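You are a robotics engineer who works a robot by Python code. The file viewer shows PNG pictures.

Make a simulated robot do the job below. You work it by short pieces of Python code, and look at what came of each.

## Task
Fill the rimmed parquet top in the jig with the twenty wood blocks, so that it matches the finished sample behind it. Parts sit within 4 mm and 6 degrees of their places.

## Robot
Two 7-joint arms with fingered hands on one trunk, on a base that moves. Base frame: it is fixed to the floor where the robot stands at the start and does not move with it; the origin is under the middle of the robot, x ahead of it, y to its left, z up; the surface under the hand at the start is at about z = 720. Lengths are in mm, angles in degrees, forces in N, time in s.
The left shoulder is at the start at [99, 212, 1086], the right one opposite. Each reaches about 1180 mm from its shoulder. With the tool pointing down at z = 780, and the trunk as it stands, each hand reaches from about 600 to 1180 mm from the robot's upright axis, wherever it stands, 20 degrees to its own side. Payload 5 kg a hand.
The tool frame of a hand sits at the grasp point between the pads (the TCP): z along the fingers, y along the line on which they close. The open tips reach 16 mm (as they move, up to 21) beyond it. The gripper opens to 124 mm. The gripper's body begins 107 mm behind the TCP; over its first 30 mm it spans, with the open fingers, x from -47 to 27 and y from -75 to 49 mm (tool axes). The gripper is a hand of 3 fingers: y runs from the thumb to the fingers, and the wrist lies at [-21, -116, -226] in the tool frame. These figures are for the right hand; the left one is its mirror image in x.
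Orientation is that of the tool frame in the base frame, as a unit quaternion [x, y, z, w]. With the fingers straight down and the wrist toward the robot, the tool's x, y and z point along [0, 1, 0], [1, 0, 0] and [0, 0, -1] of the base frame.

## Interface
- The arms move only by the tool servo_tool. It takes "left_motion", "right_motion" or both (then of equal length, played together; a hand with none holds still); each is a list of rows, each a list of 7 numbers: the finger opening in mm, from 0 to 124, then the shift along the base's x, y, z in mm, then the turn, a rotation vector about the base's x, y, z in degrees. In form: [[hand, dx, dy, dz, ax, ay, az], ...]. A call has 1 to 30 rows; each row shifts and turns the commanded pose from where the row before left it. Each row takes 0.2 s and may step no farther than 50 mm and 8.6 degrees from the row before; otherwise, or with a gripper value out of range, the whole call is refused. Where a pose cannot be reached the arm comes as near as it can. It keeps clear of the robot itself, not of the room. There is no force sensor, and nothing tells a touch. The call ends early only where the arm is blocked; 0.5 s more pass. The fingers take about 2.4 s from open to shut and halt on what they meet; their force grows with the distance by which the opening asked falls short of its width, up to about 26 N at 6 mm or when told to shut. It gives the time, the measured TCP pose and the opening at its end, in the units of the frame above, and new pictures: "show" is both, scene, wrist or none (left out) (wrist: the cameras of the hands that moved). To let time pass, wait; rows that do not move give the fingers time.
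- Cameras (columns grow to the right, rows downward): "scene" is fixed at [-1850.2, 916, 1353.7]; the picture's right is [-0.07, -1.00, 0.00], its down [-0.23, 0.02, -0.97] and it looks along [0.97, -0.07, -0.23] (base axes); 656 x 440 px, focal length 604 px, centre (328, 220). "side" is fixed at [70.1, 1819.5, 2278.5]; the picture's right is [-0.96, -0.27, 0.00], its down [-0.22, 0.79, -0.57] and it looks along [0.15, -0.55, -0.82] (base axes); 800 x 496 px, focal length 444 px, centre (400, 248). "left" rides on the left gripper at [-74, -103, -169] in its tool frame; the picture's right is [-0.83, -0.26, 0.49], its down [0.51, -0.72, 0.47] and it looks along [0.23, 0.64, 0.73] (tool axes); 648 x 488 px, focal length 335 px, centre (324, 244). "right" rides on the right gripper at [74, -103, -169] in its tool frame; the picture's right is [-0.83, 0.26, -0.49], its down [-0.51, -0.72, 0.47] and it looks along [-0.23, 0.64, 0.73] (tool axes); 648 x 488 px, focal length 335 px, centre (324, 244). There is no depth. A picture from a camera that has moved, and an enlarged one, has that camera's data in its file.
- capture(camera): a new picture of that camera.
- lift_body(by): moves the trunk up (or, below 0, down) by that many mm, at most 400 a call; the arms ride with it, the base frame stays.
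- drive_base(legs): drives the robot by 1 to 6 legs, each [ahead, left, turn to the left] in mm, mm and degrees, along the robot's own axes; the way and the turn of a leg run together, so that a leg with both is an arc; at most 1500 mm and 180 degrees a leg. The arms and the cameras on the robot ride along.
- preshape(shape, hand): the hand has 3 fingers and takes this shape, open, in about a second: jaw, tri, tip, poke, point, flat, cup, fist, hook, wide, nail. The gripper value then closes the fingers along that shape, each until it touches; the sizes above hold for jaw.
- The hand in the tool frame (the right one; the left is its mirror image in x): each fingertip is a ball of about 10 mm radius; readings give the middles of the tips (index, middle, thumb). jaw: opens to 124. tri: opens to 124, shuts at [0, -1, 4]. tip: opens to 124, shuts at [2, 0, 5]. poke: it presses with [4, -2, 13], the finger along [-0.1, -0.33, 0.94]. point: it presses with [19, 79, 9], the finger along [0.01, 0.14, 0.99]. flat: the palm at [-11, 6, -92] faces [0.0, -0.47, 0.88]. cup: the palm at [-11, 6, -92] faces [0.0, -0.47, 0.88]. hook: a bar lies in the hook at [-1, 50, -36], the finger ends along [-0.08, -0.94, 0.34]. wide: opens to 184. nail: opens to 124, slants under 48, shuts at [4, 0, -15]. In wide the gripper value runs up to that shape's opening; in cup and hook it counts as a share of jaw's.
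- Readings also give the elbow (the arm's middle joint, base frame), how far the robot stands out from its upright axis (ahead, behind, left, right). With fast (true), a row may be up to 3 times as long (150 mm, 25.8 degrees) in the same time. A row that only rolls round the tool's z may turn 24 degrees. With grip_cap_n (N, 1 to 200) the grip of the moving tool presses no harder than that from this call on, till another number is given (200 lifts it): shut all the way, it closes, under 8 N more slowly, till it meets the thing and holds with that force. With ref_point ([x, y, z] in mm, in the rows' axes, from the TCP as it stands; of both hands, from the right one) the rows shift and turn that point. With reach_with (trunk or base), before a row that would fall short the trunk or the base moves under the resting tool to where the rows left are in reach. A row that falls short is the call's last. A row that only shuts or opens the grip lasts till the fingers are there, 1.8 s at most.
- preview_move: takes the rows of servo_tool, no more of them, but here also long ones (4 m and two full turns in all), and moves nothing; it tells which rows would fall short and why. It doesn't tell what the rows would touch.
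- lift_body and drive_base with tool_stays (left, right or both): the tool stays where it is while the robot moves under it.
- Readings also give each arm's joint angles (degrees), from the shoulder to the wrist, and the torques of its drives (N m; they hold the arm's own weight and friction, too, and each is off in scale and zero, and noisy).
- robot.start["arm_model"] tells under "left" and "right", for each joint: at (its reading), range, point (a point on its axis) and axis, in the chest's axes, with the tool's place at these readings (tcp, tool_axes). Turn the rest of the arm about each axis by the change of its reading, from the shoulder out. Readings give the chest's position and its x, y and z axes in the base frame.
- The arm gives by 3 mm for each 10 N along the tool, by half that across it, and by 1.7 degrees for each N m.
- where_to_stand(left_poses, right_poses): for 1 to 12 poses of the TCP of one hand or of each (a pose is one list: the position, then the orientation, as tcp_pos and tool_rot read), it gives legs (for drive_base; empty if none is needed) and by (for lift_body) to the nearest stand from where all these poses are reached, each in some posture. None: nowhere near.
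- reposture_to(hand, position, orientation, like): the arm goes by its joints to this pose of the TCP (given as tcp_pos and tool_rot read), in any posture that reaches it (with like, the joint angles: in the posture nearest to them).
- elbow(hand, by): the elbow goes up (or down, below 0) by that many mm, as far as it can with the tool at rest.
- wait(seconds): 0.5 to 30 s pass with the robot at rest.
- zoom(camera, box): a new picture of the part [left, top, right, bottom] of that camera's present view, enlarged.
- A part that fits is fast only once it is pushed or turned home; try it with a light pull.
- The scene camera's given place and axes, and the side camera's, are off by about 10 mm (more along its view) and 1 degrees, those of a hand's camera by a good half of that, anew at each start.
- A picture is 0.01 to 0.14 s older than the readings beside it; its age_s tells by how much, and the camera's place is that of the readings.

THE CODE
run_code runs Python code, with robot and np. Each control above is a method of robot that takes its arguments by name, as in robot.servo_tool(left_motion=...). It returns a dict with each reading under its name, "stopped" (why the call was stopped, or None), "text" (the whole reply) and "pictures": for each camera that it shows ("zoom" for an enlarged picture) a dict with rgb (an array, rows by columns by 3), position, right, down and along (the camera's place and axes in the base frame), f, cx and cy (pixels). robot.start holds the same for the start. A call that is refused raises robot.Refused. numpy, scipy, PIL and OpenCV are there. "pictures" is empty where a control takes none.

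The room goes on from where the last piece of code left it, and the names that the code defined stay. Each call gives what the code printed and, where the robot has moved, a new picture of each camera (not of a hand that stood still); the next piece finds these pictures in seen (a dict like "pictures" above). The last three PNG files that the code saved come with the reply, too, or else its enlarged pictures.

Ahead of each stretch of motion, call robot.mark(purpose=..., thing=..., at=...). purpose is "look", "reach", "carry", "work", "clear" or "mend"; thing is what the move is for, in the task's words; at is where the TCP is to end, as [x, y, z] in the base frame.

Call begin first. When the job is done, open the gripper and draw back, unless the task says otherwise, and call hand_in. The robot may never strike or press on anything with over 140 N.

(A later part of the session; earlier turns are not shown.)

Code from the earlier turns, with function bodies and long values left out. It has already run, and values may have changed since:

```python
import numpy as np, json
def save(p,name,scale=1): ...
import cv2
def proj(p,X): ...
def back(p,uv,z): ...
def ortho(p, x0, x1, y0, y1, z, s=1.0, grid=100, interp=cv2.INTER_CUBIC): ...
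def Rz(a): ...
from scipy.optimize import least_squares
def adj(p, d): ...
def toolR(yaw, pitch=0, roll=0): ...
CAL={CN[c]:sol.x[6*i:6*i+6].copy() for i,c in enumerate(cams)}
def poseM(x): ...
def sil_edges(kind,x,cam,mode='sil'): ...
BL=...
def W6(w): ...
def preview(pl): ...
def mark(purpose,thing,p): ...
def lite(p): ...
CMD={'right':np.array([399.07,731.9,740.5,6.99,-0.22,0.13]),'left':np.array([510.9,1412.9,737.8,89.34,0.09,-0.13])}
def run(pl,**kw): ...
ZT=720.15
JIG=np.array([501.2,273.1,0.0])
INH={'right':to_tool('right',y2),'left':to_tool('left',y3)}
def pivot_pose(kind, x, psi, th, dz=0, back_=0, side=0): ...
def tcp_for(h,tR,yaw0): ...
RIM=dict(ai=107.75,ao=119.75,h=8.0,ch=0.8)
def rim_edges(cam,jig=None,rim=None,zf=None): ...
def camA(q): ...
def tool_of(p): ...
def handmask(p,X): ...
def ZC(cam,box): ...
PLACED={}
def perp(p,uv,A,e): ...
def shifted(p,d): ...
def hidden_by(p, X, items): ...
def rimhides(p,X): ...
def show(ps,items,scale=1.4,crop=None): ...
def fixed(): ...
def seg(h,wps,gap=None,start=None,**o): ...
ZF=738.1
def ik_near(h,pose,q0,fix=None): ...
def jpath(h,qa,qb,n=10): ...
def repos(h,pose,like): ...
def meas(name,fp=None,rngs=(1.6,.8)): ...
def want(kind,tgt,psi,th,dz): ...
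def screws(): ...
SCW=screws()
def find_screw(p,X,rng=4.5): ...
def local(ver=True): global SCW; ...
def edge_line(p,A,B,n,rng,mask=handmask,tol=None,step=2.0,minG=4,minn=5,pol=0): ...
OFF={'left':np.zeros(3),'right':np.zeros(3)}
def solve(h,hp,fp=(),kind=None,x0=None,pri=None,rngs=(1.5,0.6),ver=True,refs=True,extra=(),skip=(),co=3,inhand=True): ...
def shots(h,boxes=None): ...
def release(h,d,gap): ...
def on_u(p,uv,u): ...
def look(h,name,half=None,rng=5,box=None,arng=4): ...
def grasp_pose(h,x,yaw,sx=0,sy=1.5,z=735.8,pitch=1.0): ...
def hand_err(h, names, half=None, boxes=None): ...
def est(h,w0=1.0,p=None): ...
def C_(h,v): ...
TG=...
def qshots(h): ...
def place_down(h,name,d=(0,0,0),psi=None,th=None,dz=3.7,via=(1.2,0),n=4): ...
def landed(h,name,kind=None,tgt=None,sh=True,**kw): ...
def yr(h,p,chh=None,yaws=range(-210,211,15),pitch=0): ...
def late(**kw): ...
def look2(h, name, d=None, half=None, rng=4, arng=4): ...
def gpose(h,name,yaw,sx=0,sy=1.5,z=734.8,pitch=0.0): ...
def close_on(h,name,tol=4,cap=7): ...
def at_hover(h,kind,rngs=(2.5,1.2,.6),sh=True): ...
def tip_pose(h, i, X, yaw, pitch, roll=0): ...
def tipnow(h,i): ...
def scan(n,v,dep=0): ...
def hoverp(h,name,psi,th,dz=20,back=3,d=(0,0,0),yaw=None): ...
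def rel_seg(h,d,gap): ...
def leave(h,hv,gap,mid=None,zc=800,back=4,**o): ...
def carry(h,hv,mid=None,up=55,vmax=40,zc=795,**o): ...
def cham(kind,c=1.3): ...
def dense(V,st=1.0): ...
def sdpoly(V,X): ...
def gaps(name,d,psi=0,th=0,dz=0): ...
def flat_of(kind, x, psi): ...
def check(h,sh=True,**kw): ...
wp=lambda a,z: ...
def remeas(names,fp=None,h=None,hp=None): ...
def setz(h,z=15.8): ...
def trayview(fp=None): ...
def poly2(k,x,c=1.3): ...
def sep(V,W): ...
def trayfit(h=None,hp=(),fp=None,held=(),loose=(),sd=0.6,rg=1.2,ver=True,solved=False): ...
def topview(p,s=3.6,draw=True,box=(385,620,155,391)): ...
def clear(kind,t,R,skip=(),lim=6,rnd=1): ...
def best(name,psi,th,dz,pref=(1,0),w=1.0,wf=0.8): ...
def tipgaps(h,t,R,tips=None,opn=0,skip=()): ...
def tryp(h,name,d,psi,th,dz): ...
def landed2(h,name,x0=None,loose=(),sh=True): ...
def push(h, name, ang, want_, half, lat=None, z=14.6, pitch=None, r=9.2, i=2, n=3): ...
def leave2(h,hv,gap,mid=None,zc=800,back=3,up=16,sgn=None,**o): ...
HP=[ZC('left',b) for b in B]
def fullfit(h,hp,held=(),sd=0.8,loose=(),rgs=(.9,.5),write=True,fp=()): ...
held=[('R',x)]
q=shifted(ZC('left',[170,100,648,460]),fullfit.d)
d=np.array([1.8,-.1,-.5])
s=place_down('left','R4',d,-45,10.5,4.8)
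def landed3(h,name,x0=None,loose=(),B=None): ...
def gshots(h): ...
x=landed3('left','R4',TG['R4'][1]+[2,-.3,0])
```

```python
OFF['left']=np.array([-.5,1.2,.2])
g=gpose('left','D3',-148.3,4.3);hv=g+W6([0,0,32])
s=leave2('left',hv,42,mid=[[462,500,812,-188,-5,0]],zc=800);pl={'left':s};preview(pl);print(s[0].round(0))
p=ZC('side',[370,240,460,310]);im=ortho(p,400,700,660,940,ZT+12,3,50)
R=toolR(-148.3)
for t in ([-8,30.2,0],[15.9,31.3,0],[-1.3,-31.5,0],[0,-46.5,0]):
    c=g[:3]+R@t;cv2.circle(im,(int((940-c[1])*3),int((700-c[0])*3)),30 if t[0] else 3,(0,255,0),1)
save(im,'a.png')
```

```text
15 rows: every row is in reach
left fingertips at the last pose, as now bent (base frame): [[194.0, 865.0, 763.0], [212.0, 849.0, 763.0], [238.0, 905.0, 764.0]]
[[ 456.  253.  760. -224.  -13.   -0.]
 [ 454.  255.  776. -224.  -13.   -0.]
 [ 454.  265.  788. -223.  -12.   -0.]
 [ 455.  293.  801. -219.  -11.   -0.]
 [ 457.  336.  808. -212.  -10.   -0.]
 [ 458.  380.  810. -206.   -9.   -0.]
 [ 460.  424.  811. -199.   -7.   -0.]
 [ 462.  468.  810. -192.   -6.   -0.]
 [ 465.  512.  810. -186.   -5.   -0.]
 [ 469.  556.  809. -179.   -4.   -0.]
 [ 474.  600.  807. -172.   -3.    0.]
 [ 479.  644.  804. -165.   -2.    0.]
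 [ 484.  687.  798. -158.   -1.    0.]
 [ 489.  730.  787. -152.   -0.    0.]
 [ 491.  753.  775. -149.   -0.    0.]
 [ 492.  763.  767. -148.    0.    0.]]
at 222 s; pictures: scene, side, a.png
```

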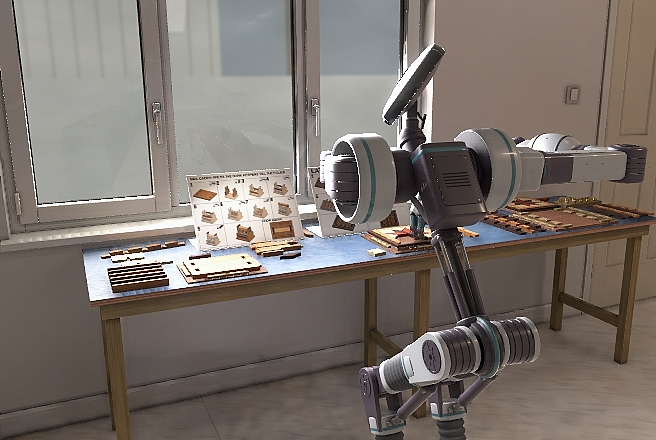

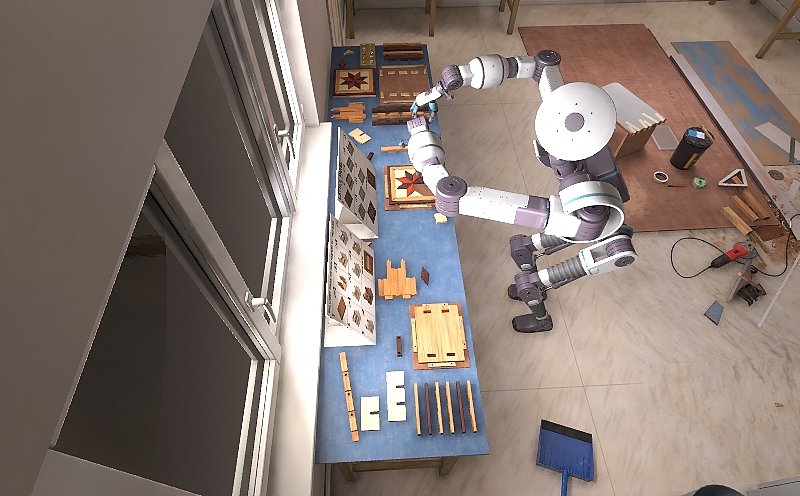

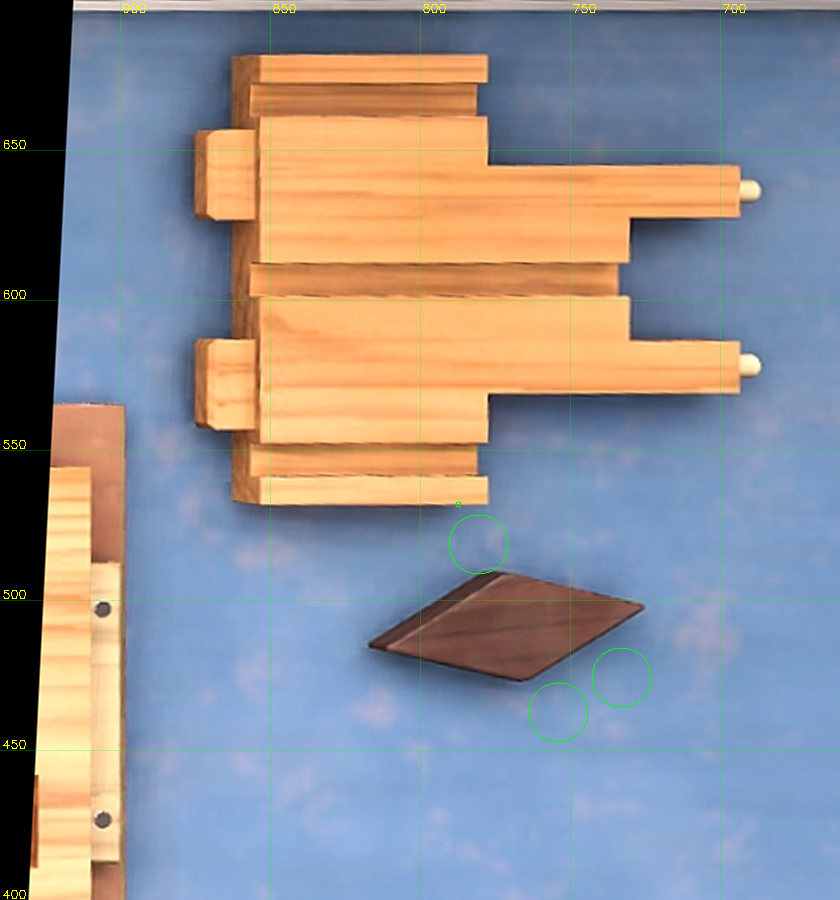

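```python
g=gpose('left','D3',-148.3,3.7,3.0);hv=g+W6([0,0,32])
s=leave2('left',hv,41,mid=[[462,500,812,-188,-5,0]],zc=800);pl={'left':s}
mark('reach','dark rhombus block',g);run(pl);print(est('left'));x=look('left','D3');save(look.im,'a.png')
save(ZC('left',[260,300,460,450]),'b.png')
```

```text
left [ 491.02  763.51  769.9  -148.47    0.18    0.19] err [ 0.3   1.03  3.3  -0.17  0.18  0.19] gap 39.4 
    q [119.1, 52.1, -91.7, 98.0, 121.5, -89.7, -100.7] elbow [ 294. 1120. 1050.] tips [[-8.6, 30.3, 4.4], [14.8, 29.8, 5.1], [-0.6, -31.3, 3.3]]
[0.29 0.85 1.62]
R [493.99 767.45 -80.83 719.64   0.     0.  ] [(1, 20, 20, 0.03), (2, 20, 20, 0.0), (3, 13, 13, 0.06)]
   moved [ 3.17 -0.94 -0.  ]
at 226 s; pictures: scene, left, side, a.png, b.png
```

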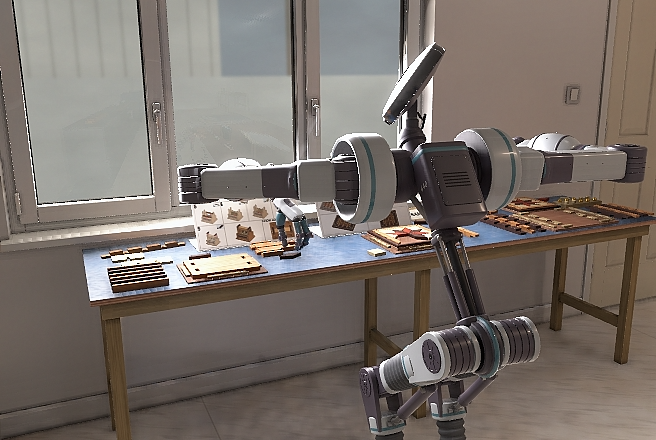

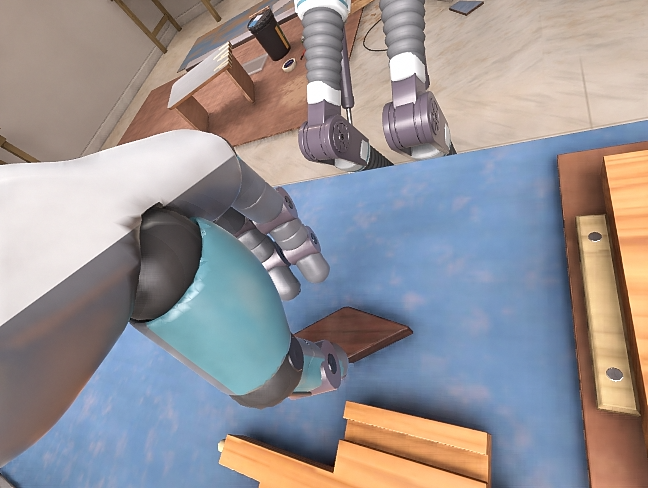

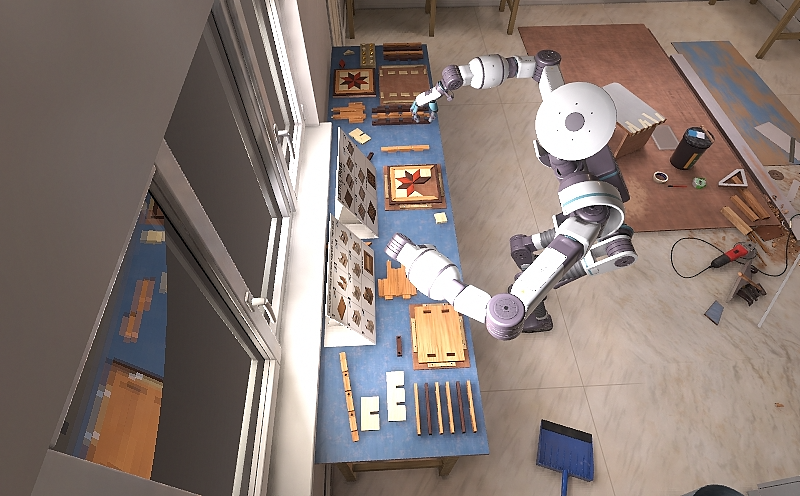

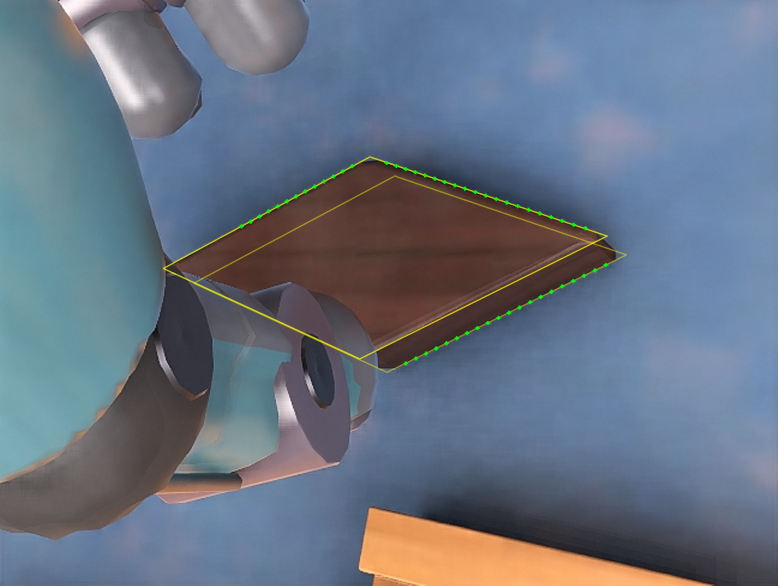

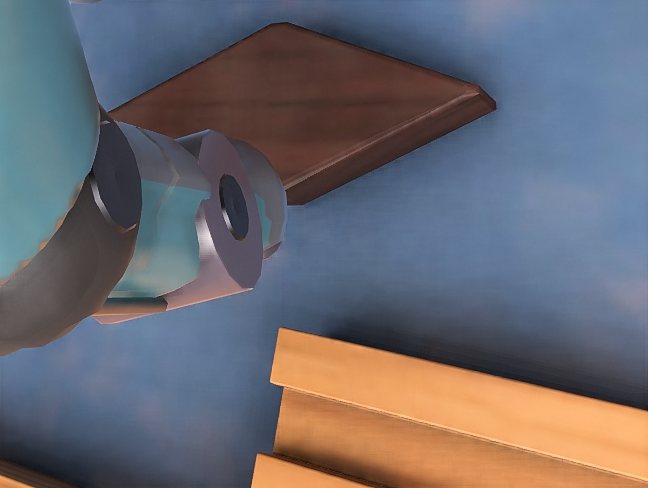

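```python
p=ZC('left',[260,300,460,450]);q=shifted(p,np.r_[0.65*camA(p['raw']).T@(CMD['left'][:3]+OFF['left']-tool_of(p)[0]),0,0,0])
g=gpose('left','D3',BL['D3'][1][2]-67.5,3.7,3.0);R=toolR(g[3]);th_=g[:3]+OFF['left']+R@[-.6,-31.3,3.3]
for hz in (14,18,22):
    c=back(q,np.array([280,328.]),ZT+hz);c2=back(q,np.array([648,410.]),ZT+hz);print(hz,c.round(1),c2.round(1),'rel thumb',(R.T@(c-th_)).round(1))
# thumb profile from the scene camera
ps=ZC('scene',[268,222,322,262]);save(ps,'a.png');print(g,th_)
p2=ZC('side',[370,240,460,310]);save(p2,'b.png')
```

```text
14 [535.7 778.9 733.6] [535.2 843.3 733.6] rel thumb [  9.  -13.2  -1.3]
18 [535.8 780.9 737.6] [535.4 844.1 737.6] rel thumb [  7.4 -14.3  -5.3]
22 [535.9 783.  741.6] [535.5 844.8 741.6] rel thumb [  5.7 -15.5  -9.3]
[ 493.09  761.88  734.   -148.33    0.      0.  ] [519.71 779.67 732.32]
at 226 s; pictures: a.png, b.png
```

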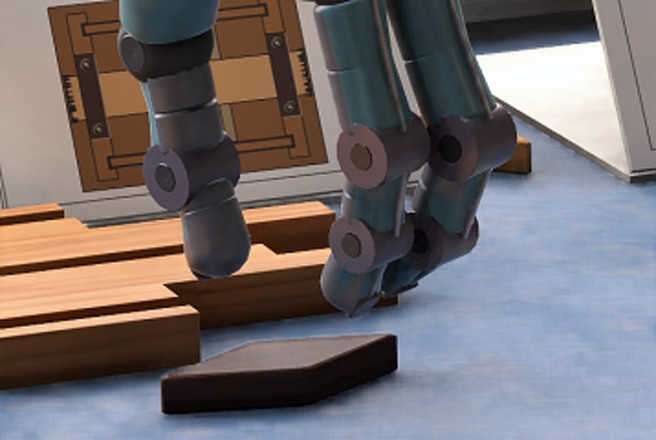

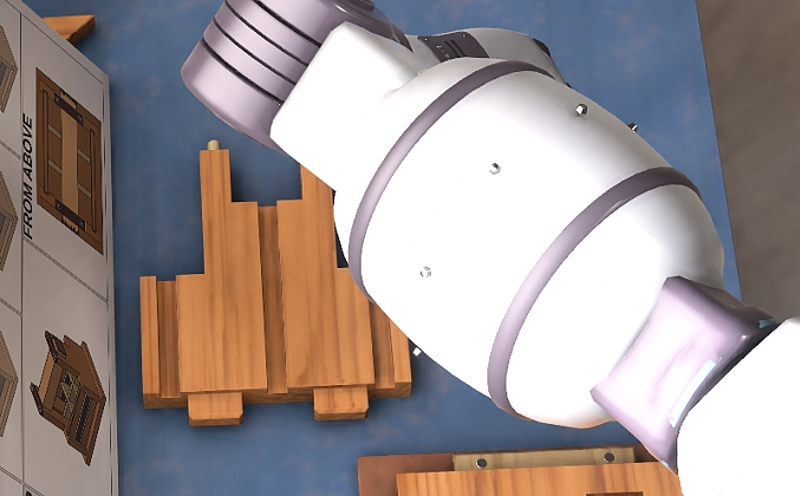

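```python
g[2]=732.9
mark('reach','dark rhombus block',g);run({'left':seg('left',[g+W6([0,0,12]),g],n=4)});print(est('left',.5));print(CMD['left'][:3]+OFF['left'])
save(ZC('scene',[268,228,322,268]),'b.png')
if CMD['left'][2]+OFF['left'][2]<736: close_on('left','D3')
else: look('left','D3')
save(look.im,'a.png')
```

```text
left [ 492.77  760.9   737.   -148.62   -0.04    0.11] err [-0.32 -0.98  4.1  -0.29 -0.04  0.11] gap 40.2 
    q [117.8, 51.3, -93.4, 96.8, 120.0, -87.5, -102.3] elbow [ 297. 1117. 1040.] tips [[-8.6, 30.3, 4.4], [14.8, 29.8, 5.1], [-0.6, -31.3, 3.3]]
[-0.5   0.03  2.88]
[492.59 761.91 735.78]
R [492.79 767.89 -80.96 719.64   0.     0.  ] [(1, 17, 17, -0.0), (2, 20, 20, -0.0), (3, 5, 5, -0.22)]
   moved [-1.2   0.44 -0.13]
left [ 493.82  762.44  737.   -148.37   -0.22   -0.08] err [ 0.74  0.57  4.1  -0.04 -0.22 -0.08] gap 30.0 
    q [117.8, 51.3, -93.4, 96.9, 119.9, -87.5, -102.2] elbow [ 297. 1117. 1040.] tips [[-9.2, 24.4, 5.1], [15.0, 24.6, 5.5], [-0.5, -29.0, 4.0]]
R [492.71 767.55 -80.54 719.64   0.     0.  ] [(1, 16, 16, -0.01), (2, 18, 19, 0.0), (3, 2, 2, -0.1)]
   moved [-0.08 -0.34  0.42]
   in hand [-4.74 -3.07 16.14]
at 228 s; pictures: scene, left, side, b.png, a.png
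```

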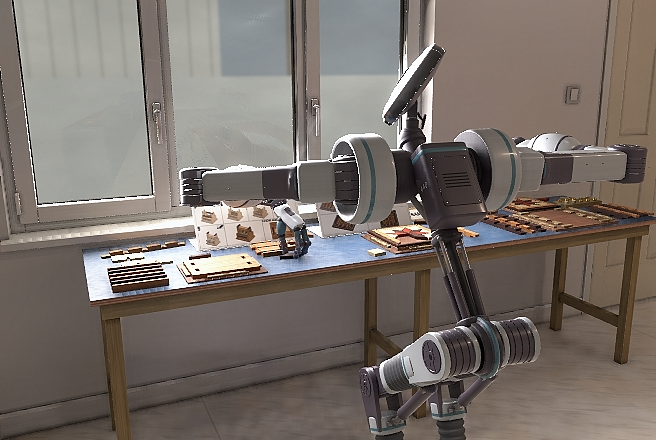

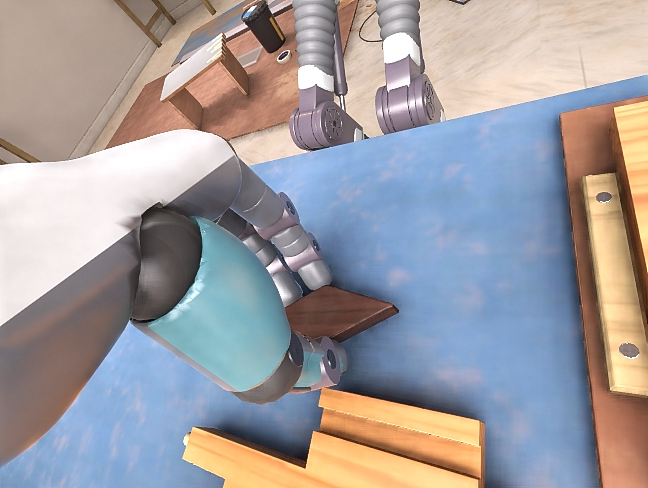

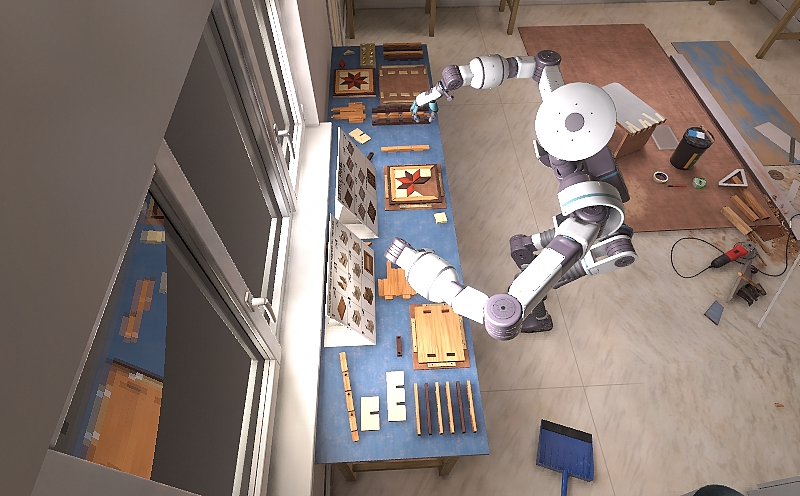

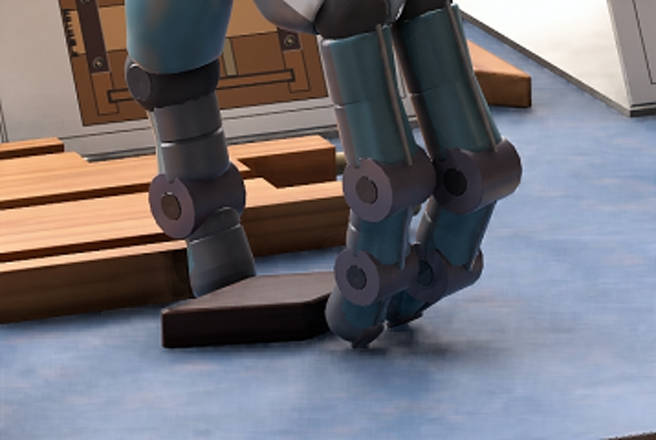

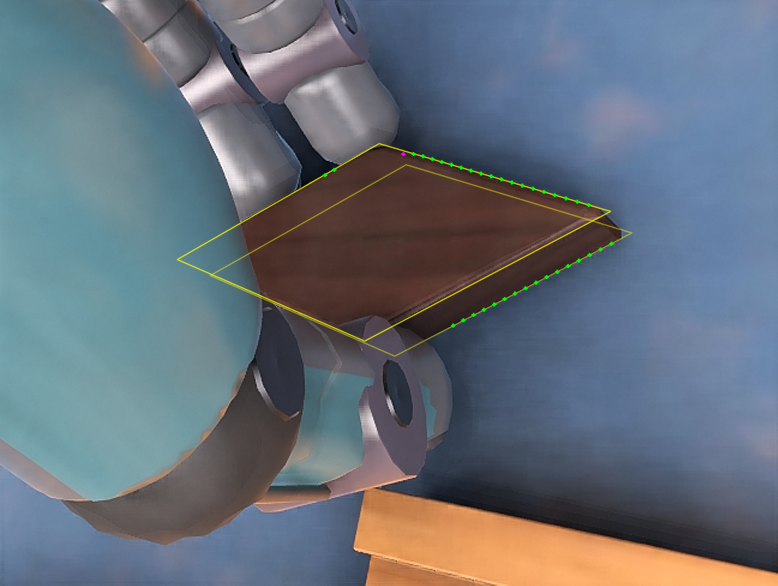

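```python
def sym(h,name,yaw):
    k,t=TG[name];n={'Q':4,'R':2}.get(k,1);b=None;R0=INH[h][1]
    for i in range(n):
        INH[h]=(INH[h][0],R0@Rz(2*np.pi*i/n));y=tcp_for(h,pivot_pose(k,t,0,0),yaw)[3]
        if b is None or abs(y-yaw)<b[0]: b=(abs(y-yaw),INH[h][1])
    INH[h]=(INH[h][0],b[1]);print('yaw miss',round(b[0],1))
sym('left','R2',-135);INH['left']=(np.array([-4.5,-2.8,15.8]),INH['left'][1])
d=best('R2',45,11,5,pref=(1.3,-1));tryp('left','R2',d,45,11,5)
OFF['left']=np.array([-.7,1.5,1.5])
hv=hoverp('left','R2',45,11,19,3,d,yaw=-135)
s=carry('left',hv,vmax=35);pl={'left':s};preview(pl);print(s[0].round(0))
```

```text
yaw miss 0.2
R2 d [ 0.1 -0.6  0.9] tilted {'R0': 2.3, 'T90': 1.9, 'left strip': 4.7, 'R1': 2.7, 'R7': 3.6, 'R6': 4.4, 'R5': 5.5, 'R4': 1.0} flat {'R0': 2.3, 'T90': 0.8, 'left strip': 3.8, 'R1': 2.4, 'R7': 3.6, 'R6': 4.8, 'R5': 5.8, 'R4': 1.7}
[ 0.15 -0.59  0.92] 11 5 tilt {'R0': 2.3, 'T90': 1.9, 'left strip': 4.7, 'R1': 2.7, 'R7': 3.6, 'R6': 4.4, 'R5': 5.5, 'R4': 1.0} flat {'R0': 2.3, 'T90': 0.8, 'left strip': 3.8, 'R1': 2.4, 'R7': 3.6, 'R6': 4.8, 'R5': 5.8, 'R4': 1.7} 
      tips {'index': (1.8, 'floor'), 'middle': (-2.1, 'R4'), 'thumb': (1.7, 'T90')} 
      open {'index': (0.8, 'floor'), 'middle': (-5.8, 'R4'), 'thumb': (2.6, 'T90')}
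18 rows: every row is in reach
left fingertips at the last pose, as now bent (base frame): [[340.0, 427.0, 765.0], [362.0, 417.0, 765.0], [370.0, 470.0, 776.0]]
[[ 493.  762.  733. -148.    0.    0.]
 [ 493.  762.  739. -148.    0.    0.]
 [ 493.  762.  745. -148.    0.    0.]
 [ 493.  757.  755. -148.   -0.    0.]
 [ 493.  738.  769. -148.   -1.    0.]
 [ 492.  705.  779. -146.   -2.    0.]
 [ 491.  672.  784. -145.   -2.    0.]
 [ 490.  638.  788. -144.   -3.    0.]
 [ 490.  604.  790. -143.   -4.    0.]
 [ 489.  570.  791. -142.   -5.    0.]
 [ 488.  536.  792. -141.   -6.    0.]
 [ 487.  502.  792. -140.   -7.    0.]
 [ 486.  468.  792. -139.   -8.    0.]
 [ 486.  434.  791. -138.   -9.    0.]
 [ 485.  400.  790. -137.  -10.    0.]
 [ 484.  367.  787. -136.  -10.    0.]
 [ 483.  333.  782. -135.  -11.    0.]
 [ 483.  313.  777. -134.  -11.    0.]
 [ 483.  304.  773. -134.  -11.    0.]]
at 228 s; pictures: scene, side
```

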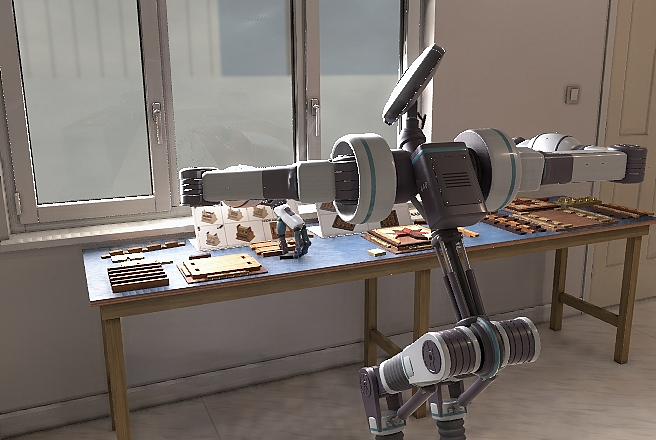

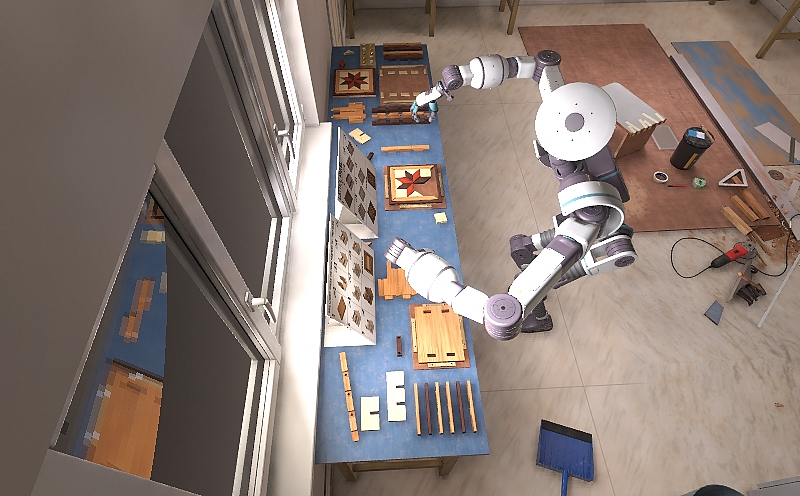

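```python
d=np.array([-1.2,.1,.3])
for th,dz in ((7,8),(5,9),(4,10),(3,10.5)): tryp('left','R2',d,45,th,dz)
hv=hoverp('left','R2',45,5,22,2,d,yaw=-135)
s=carry('left',hv,vmax=35);pl={'left':s};print(hv.round(1))
assert abs(hv[3]+135)<4
mark('carry','dark rhombus block',hv);run(pl);x=at_hover('left','R')
```

```text
[-1.2  0.1  0.3] 7 8 tilt {'R0': 3.7, 'T90': 4.3, 'R1': 4.0, 'R7': 5.4, 'R6': 5.9, 'R4': 2.0} flat {'R0': 3.7, 'T90': 0.8, 'left strip': 2.9, 'R1': 3.6, 'R7': 5.4, 'R6': 6.0, 'R4': 2.2} 
      tips {'index': (5.8, 'floor'), 'middle': (0.5, 'R4'), 'thumb': (1.3, 'T90')} 
      open {'index': (5.1, 'floor'), 'middle': (-2.6, 'R4'), 'thumb': (1.9, 'T90')}
[-1.2  0.1  0.3] 5 9 tilt {'R0': 3.7, 'T90': 1.9, 'left strip': 4.0, 'R1': 4.0, 'R7': 5.4, 'R6': 5.9, 'R4': 2.1} flat {'R0': 3.7, 'T90': 0.8, 'left strip': 2.9, 'R1': 3.6, 'R7': 5.4, 'R6': 6.0, 'R4': 2.2} 
      tips {'index': (7.2, 'floor'), 'middle': (1.5, 'R4'), 'thumb': (0.6, 'T90')} 
      open {'index': (6.8, 'floor'), 'middle': (-1.3, 'R4'), 'thumb': (1.1, 'T90')}
[-1.2  0.1  0.3] 4 10 tilt {'R0': 3.7, 'R1': 4.2, 'R7': 5.4, 'R6': 6.0, 'R4': 2.2} flat {'R0': 3.7, 'T90': 0.8, 'left strip': 2.9, 'R1': 3.6, 'R7': 5.4, 'R6': 6.0, 'R4': 2.2} 
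      tips {'index': (8.5, 'floor'), 'middle': (2.4, 'R4'), 'thumb': (0.8, 'T90')} 
      open {'index': (8.2, 'floor'), 'middle': (-0.3, 'R4'), 'thumb': (1.1, 'T90')}
[-1.2  0.1  0.3] 3 10.5 tilt {'R0': 3.7, 'R1': 4.3, 'R7': 5.4, 'R6': 6.0, 'R4': 2.2} flat {'R0': 3.7, 'T90': 0.8, 'left strip': 2.9, 'R1': 3.6, 'R7': 5.4, 'R6': 6.0, 'R4': 2.2} 
      tips {'index': (9.2, 'floor'), 'middle': (3.0, 'R4'), 'thumb': (0.4, 'T90')} 
      open {'index': (9.0, 'floor'), 'middle': (0.4, 'R4'), 'thumb': (0.7, 'T90')}
[ 483.4  306.7  774.9 -134.9   -5.     0. ]
left [ 483.57  306.82  774.   -135.12   -4.81   -0.06] err [ 0.18  0.14 -0.94 -0.21  0.19 -0.07] gap 30.0 
    q [121.5, 7.1, -93.1, 79.1, 115.2, -70.2, -65.1] elbow [ 428.  780. 1046.] tips [[-8.3, 23.7, 3.7], [15.8, 24.7, 4.0], [1.0, -26.4, 4.2]]
piece [481.07 311.88 113.2  759.08  -2.98  -2.34] sd [0.14 0.22 0.21 0.14 0.75 0.37]
   1.it:-0.3/-0.3 2.ib 2.ot T90.1:-0.6/-0.5 left strip.1 left strip.2:0.4/-0.9 0.ot 3.ot2 Q315.3:-0.6/-0.6 back strip.0 back strip.3:0.4/0.2 right strip.0:-0.2/-0.2 T90.1:-0.7/-0.5 left strip.2:-0.3/-0.3 1.it:-0.2/-0.3 left.0 left.3 left.0 left.3 scene.0:-0.7/0.2 scene.2 scene.3:-0.0/-0.3 screw:0.6 screw:0.4
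   tcp-cmd [-1.12 -0.05 -1.43 -0.37  0.19 -0.32]
   in hand [-4.71 -2.39 14.68]
at 232 s; pictures: scene, left, side, a.png
```

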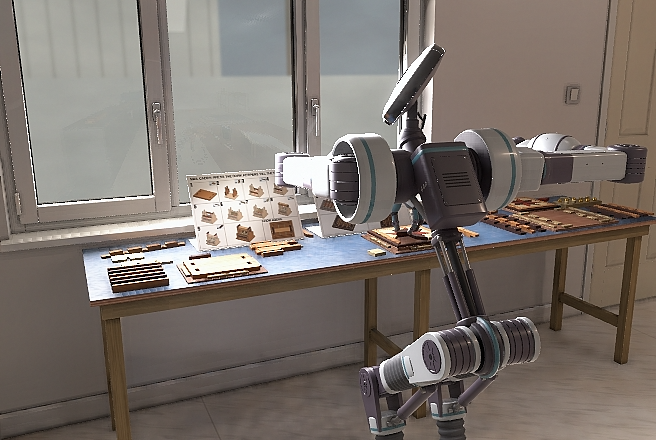

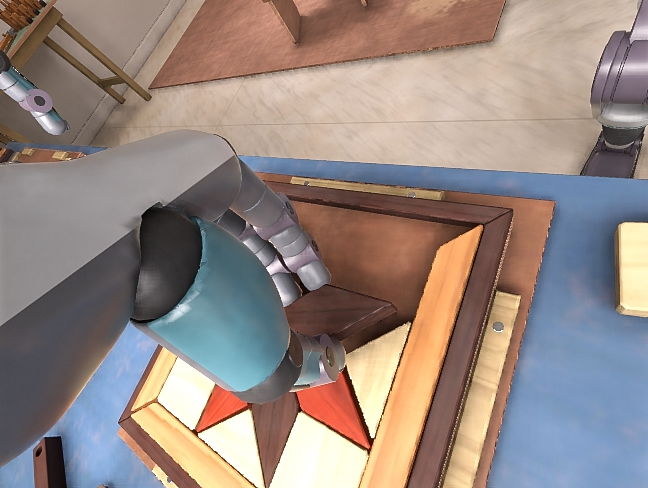

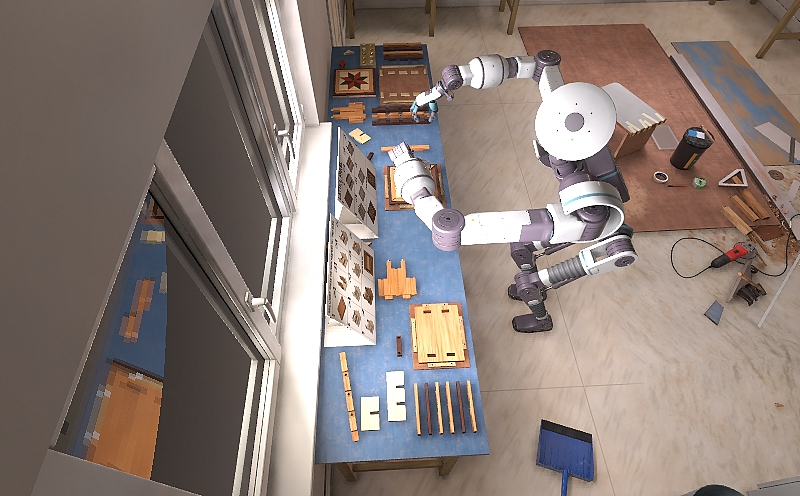

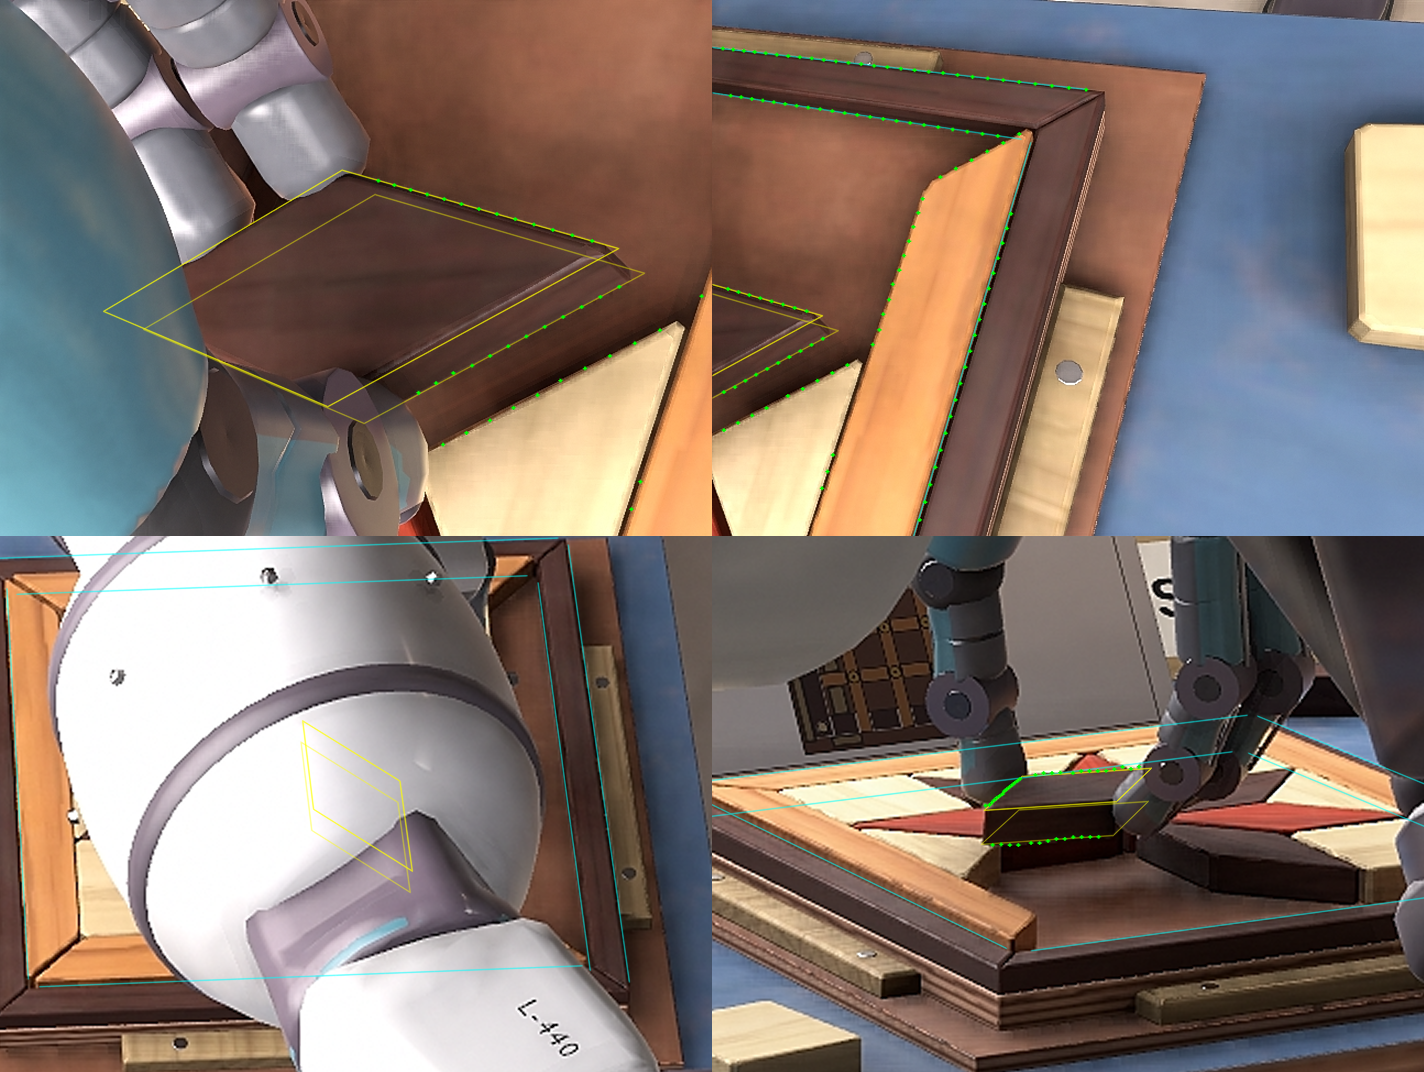

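```python
d=np.array([-1.5,0,.3]);tryp('left','R2',d,45,4,10.6)
s=place_down('left','R2',d,45,4,10.6,via=(.5,0),n=3);print(s[0].round(1))
assert np.abs(s[0][-1]-CMD['left'])[3:].max()<6
mark('carry','dark rhombus block',s[0][-1]);run({'left':s});x,e=check('left');print(INH['left'][0]);print(tipgaps('left',*solve.tool),tipgaps('left',*solve.tool,opn=4))
fullfit('left',gshots('left')+[ZC('left',[440,170,600,290]),ZC('left',[400,270,560,390])],held=[('R',x)],sd=.5)
```

```text
[-1.5  0.   0.3] 4 10.6 tilt {'R0': 4.0, 'R1': 4.6, 'R7': 5.7, 'R6': 6.0, 'R4': 2.1} flat {'R0': 4.0, 'T90': 1.0, 'left strip': 3.0, 'R1': 3.9, 'R7': 5.7, 'R6': 6.0, 'R4': 2.1} 
      tips {'index': (7.4, 'floor'), 'middle': (1.5, 'R4'), 'thumb': (0.7, 'T90')} 
      open {'index': (6.9, 'floor'), 'middle': (-1.3, 'R4'), 'thumb': (1.2, 'T90')}
[[ 483.4  306.7  774.9 -134.9   -5.     0. ]
 [ 484.1  308.   772.5 -135.    -5.2    0.5]
 [ 485.   309.5  767.7 -135.2   -5.3    1. ]
 [ 485.2  309.9  765.1 -135.2   -5.4    1.1]]
left [ 484.76  310.    765.   -134.95   -5.21    1.15] err [-0.45  0.15 -0.13  0.23  0.16  0.1 ] gap 30.0 
    q [121.3, 7.8, -94.1, 80.1, 114.4, -68.3, -65.5] elbow [ 428.  785. 1045.] tips [[-8.3, 23.7, 3.7], [15.8, 24.7, 4.0], [1.0, -26.4, 4.2]]
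piece [483.47 313.88 113.2  749.38  -4.65  -1.63] sd [0.13 0.17 0.18 0.16 0.74 0.33]
   1.it:-0.2/-0.2 2.ib 2.ot T90.0:-0.1/-0.3 T90.1:-0.4/-0.5 left strip.1 left strip.2:0.2/-0.2 0.ot Q315.3:-0.4/-0.5 back strip.0 back strip.3:0.5/0.4 right strip.0 R7.3:-0.2/-0.1 T90.0 T90.1:-0.3/-0.5 left strip.2:-0.3/-0.3 1.it:-0.2/-0.2 left.0 left.3 left.0 left.3 scene.0:-0.7/-0.8 scene.1:0.3/-0.1 scene.2 scene.3:-0.2/-0.4 screw:0.5 screw:0.5
   tcp-cmd [-1.68  0.24 -1.01  0.11  0.11 -0.17]
   off [ 0.49 -1.16  0.32  0.17]
   gaps now {'R0': 3.5, 'R1': 3.9, 'R7': 4.5, 'R6': 4.8, 'R5': 5.9, 'R4': 1.2}  flat [484.3 314.6 113.2] {'R0': 3.5, 'T90': 1.5, 'left strip': 4.1, 'R1': 3.3, 'R7': 4.5, 'R6': 4.8, 'R5': 5.9, 'R4': 1.2}
[-2.91 -2.3  14.93]
{'index': (7.7, 'floor'), 'middle': (1.9, 'R4'), 'thumb': (1.2, 'T90')} {'index': (7.3, 'floor'), 'middle': (-0.3, 'R4'), 'thumb': (1.6, 'T90')}
cam [-0.5   0.16 -0.05  0.03  0.07 -0.05] rim [((2, 'ib'), [0.1, 0.1]), ((2, 'ot'), [-0.0, -0.0]), ((1, 'it'), [-0.1, -0.0]), ((2, 'ot'), [-0.0, -0.0]), ((1, 'it'), [-0.0, -0.0]), ((0, 'ot'), [0.0, 0.0]), ((1, 'it'), [-0.0, -0.0]), ((1, 'it'), [-0.0, -0.0]), ((2, 'ib'), [-0.0, 0.1]), ((2, 'ot'), [-0.0, -0.0]), ((1, 'it'), [-0.0, -0.0])] screws [[0.8, 0.1], [0.8, 0.1]]
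Q45          off [1.4 1.  0. ] |1.7| sd [0.3 0.2] moved [ 0.  -0.4  0. ] 3:0.0
T0           off [ 1.5  2.3 -0.1] |2.8| sd [0.2 0.3] moved [ 0.4  0.5 -0.3] 0:0.0 2:0.1
R0           off [1.  1.2 0.4] |1.5| sd [0.4 0.4] moved [ 0.2 -0.2 -0.3] 3:0.1
Q315         off [ 1.2 -0.4  0.1] |1.3| sd [0.2 0.3] moved [ 0.  -0.6 -0.3] 0:0.0 3:0.1
T90          off [-1.8  0.4  0.8] |1.9| sd [0.2 0.1] moved [-0.6 -0.3 -0.2] 1:0.0 2:0.1
left strip   off [0.2 0.4 0. ] |0.4| sd [0.2 0.1] moved [-0.  -0.4 -0. ] 1:0.0 2:0.3 2:0.2 1:0.0 2:0.2
back strip   off [ 0.8 -0.1  0. ] |0.8| sd [0.2 0.5] moved [0.2 0.  0. ] 0:0.0
right strip  off [-0.4 -0.7 -0.1] |0.8| sd [0.5 0.2] moved [-0.  0.  0.] 
R1           off [2.1 1.8 1. ] |2.8| sd [0.2 0.5] moved [ 0.3  0.  -0.3] 3:0.0 3:0.0
R7           off [1.3 0.2 1.1] |1.4| sd [0.5 0.2] moved [ 0.  -0.2 -0.1] 3:0.1
T270         off [ 3.7 -1.2 -0.5] |3.9| sd [0.5 0.3] moved [0. 0. 0.] 
R6           off [ 1.9 -0.4 -0. ] |1.9| sd [0.5 0.5] moved [-0.  -0.   0.1] 
R5           off [ 2.5 -2.9 -0.2] |3.8| sd [0.5 0.3] moved [ 0.  0. -0.] 
Q225         off [ 0.6 -0.5 -1.6] |0.8| sd [0.5 0.5] moved [0. 0. 0.] 
R4           off [ 2.2  0.5 -0.5] |2.3| sd [0.5 0.5] moved [0. 0. 0.]
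at 233 s; pictures: scene, left, side, a.png
```

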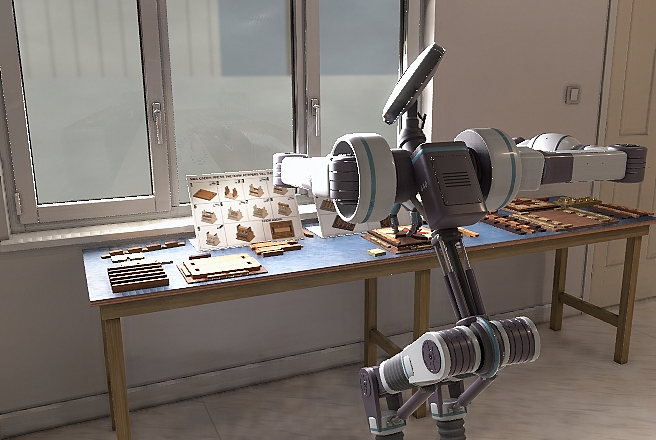

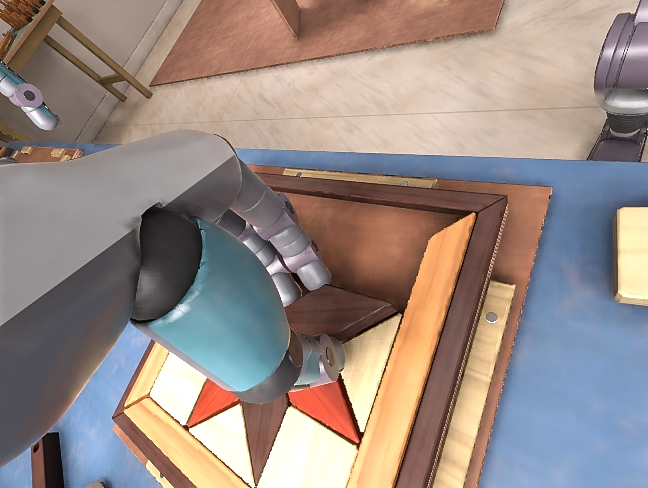

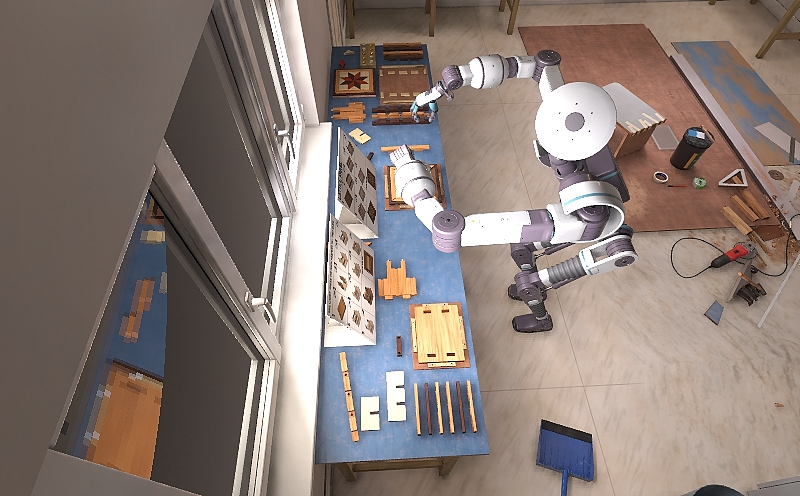

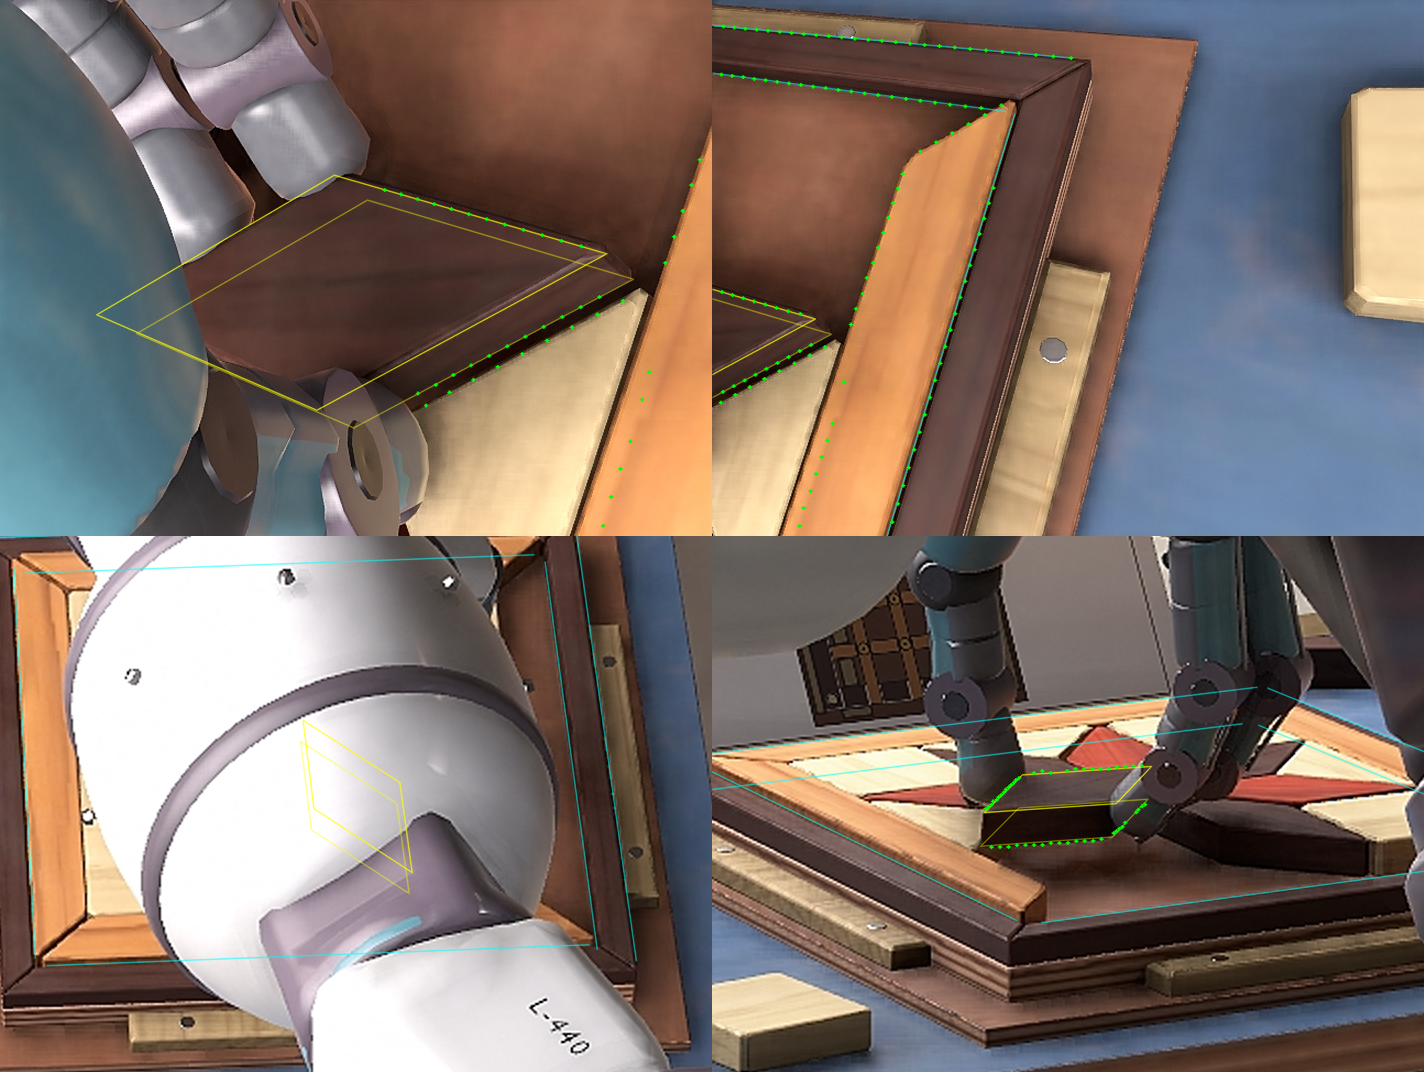

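```python
mark('clear','dark rhombus block',CMD['left'])
release('left',[0,0,0],38)
x=landed3('left','R2',TG['R2'][1]+[-2,.2,0])
```

```text
left [ 484.66  310.04  765.3  -134.95   -5.21    1.15] err [-0.55  0.18  0.17  0.23  0.16  0.1 ] gap 37.4 
    q [121.3, 7.8, -94.1, 80.1, 114.4, -68.3, -65.5] elbow [ 428.  785. 1045.] tips [[-8.7, 28.1, 5.6], [16.7, 27.6, 5.1], [0.0, -29.5, 4.7]]
piece [485.01 314.54 114.   738.26   0.05   0.62] sd [0.16 0.31 0.28 0.19 1.15 0.57]
   1.it 2.ib 2.ot T90.0:-0.2/-0.2 left strip.1 left strip.2:0.3/0.2 0.ot T0.2 Q315.3 back strip.0 back strip.3:0.3/0.2 right strip.0 R7.3 T90.0:-0.1/-0.3 left strip.2:0.2/-0.2 1.it left.0:0.1/0.4 left.0:-0.8/-0.0 left.1 scene.0:-0.6/-0.7 scene.1:0.4/0.5 scene.2:0.4/0.2 scene.3:-0.5/-0.2 screw:0.6 screw:0.6
   tcp-cmd [-1.66  0.   -0.72  0.13  0.04 -0.16]
cam [-0.3   0.24 -0.12  0.05  0.05 -0.02] rim [((2, 'ib'), [0.1, 0.1]), ((2, 'ot'), [-0.0, -0.0]), ((1, 'it'), [-0.1, -0.0]), ((2, 'ot'), [-0.0, -0.0]), ((1, 'it'), [-0.0, -0.0]), ((0, 'ot'), [0.0, -0.0]), ((1, 'it'), [0.0, -0.0])] screws [[0.7, 0.2]]
Q45          off [1.4 0.9 0. ] |1.6| sd [0.5 0.2] moved [ 0.  -0.1  0. ] 3:0.0
T0           off [ 1.5  2.4 -0.2] |2.8| sd [0.2 0.3] moved [ 0.   0.  -0.1] 0:0.0 2:0.1
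R0           off [1.  1.1 0.3] |1.5| sd [0.4 0.4] moved [ 0.  -0.  -0.1] 3:0.0
Q315         off [ 1.2 -0.6 -0. ] |1.3| sd [0.2 0.2] moved [-0.  -0.2 -0.1] 0:0.0 3:0.0
T90          off [-1.9  0.5  0.9] |1.9| sd [0.2 0.2] moved [-0.1  0.   0.1] 1:0.1 2:0.1
left strip   off [0.3 0.3 0.1] |0.4| sd [0.2 0.1] moved [ 0.1 -0.1  0.1] 1:0.0 2:0.1 2:0.2
back strip   off [ 0.8 -0.1 -0. ] |0.8| sd [0.1 0.5] moved [ 0.  0. -0.] 0:0.0
right strip  off [-0.4 -0.7 -0.1] |0.8| sd [0.5 0.2] moved [-0. -0.  0.] 0:0.0
R1           off [2.1 1.8 0.9] |2.8| sd [0.2 0.5] moved [-0.  -0.  -0.1] 3:0.0 3:0.0
R7           off [1.4 0.  1.1] |1.4| sd [0.5 0.2] moved [ 0.  -0.1 -0. ] 3:0.1
T270         off [ 3.7 -1.2 -0.5] |3.9| sd [0.4 0.4] moved [-0. -0.  0.] 
R6           off [ 1.9 -0.4  0. ] |1.9| sd [0.4 0.4] moved [-0. -0.  0.] 
R5           off [ 2.5 -2.9 -0.2] |3.8| sd [0.5 0.5] moved [0. 0. 0.] 
Q225         off [ 0.6 -0.5 -1.6] |0.8| sd [0.5 0.5] moved [0. 0. 0.] 
R4           off [ 2.2  0.5 -0.5] |2.3| sd [0.5 0.5] moved [0. 0. 0.] 
R2           off [-0.1 -2.1  2.7] |2.1| sd [0.2 0.2] moved [ 0.  -1.   1.3] 0:0.0 1:0.0
at 234 s; pictures: scene, left, side, a.png
```

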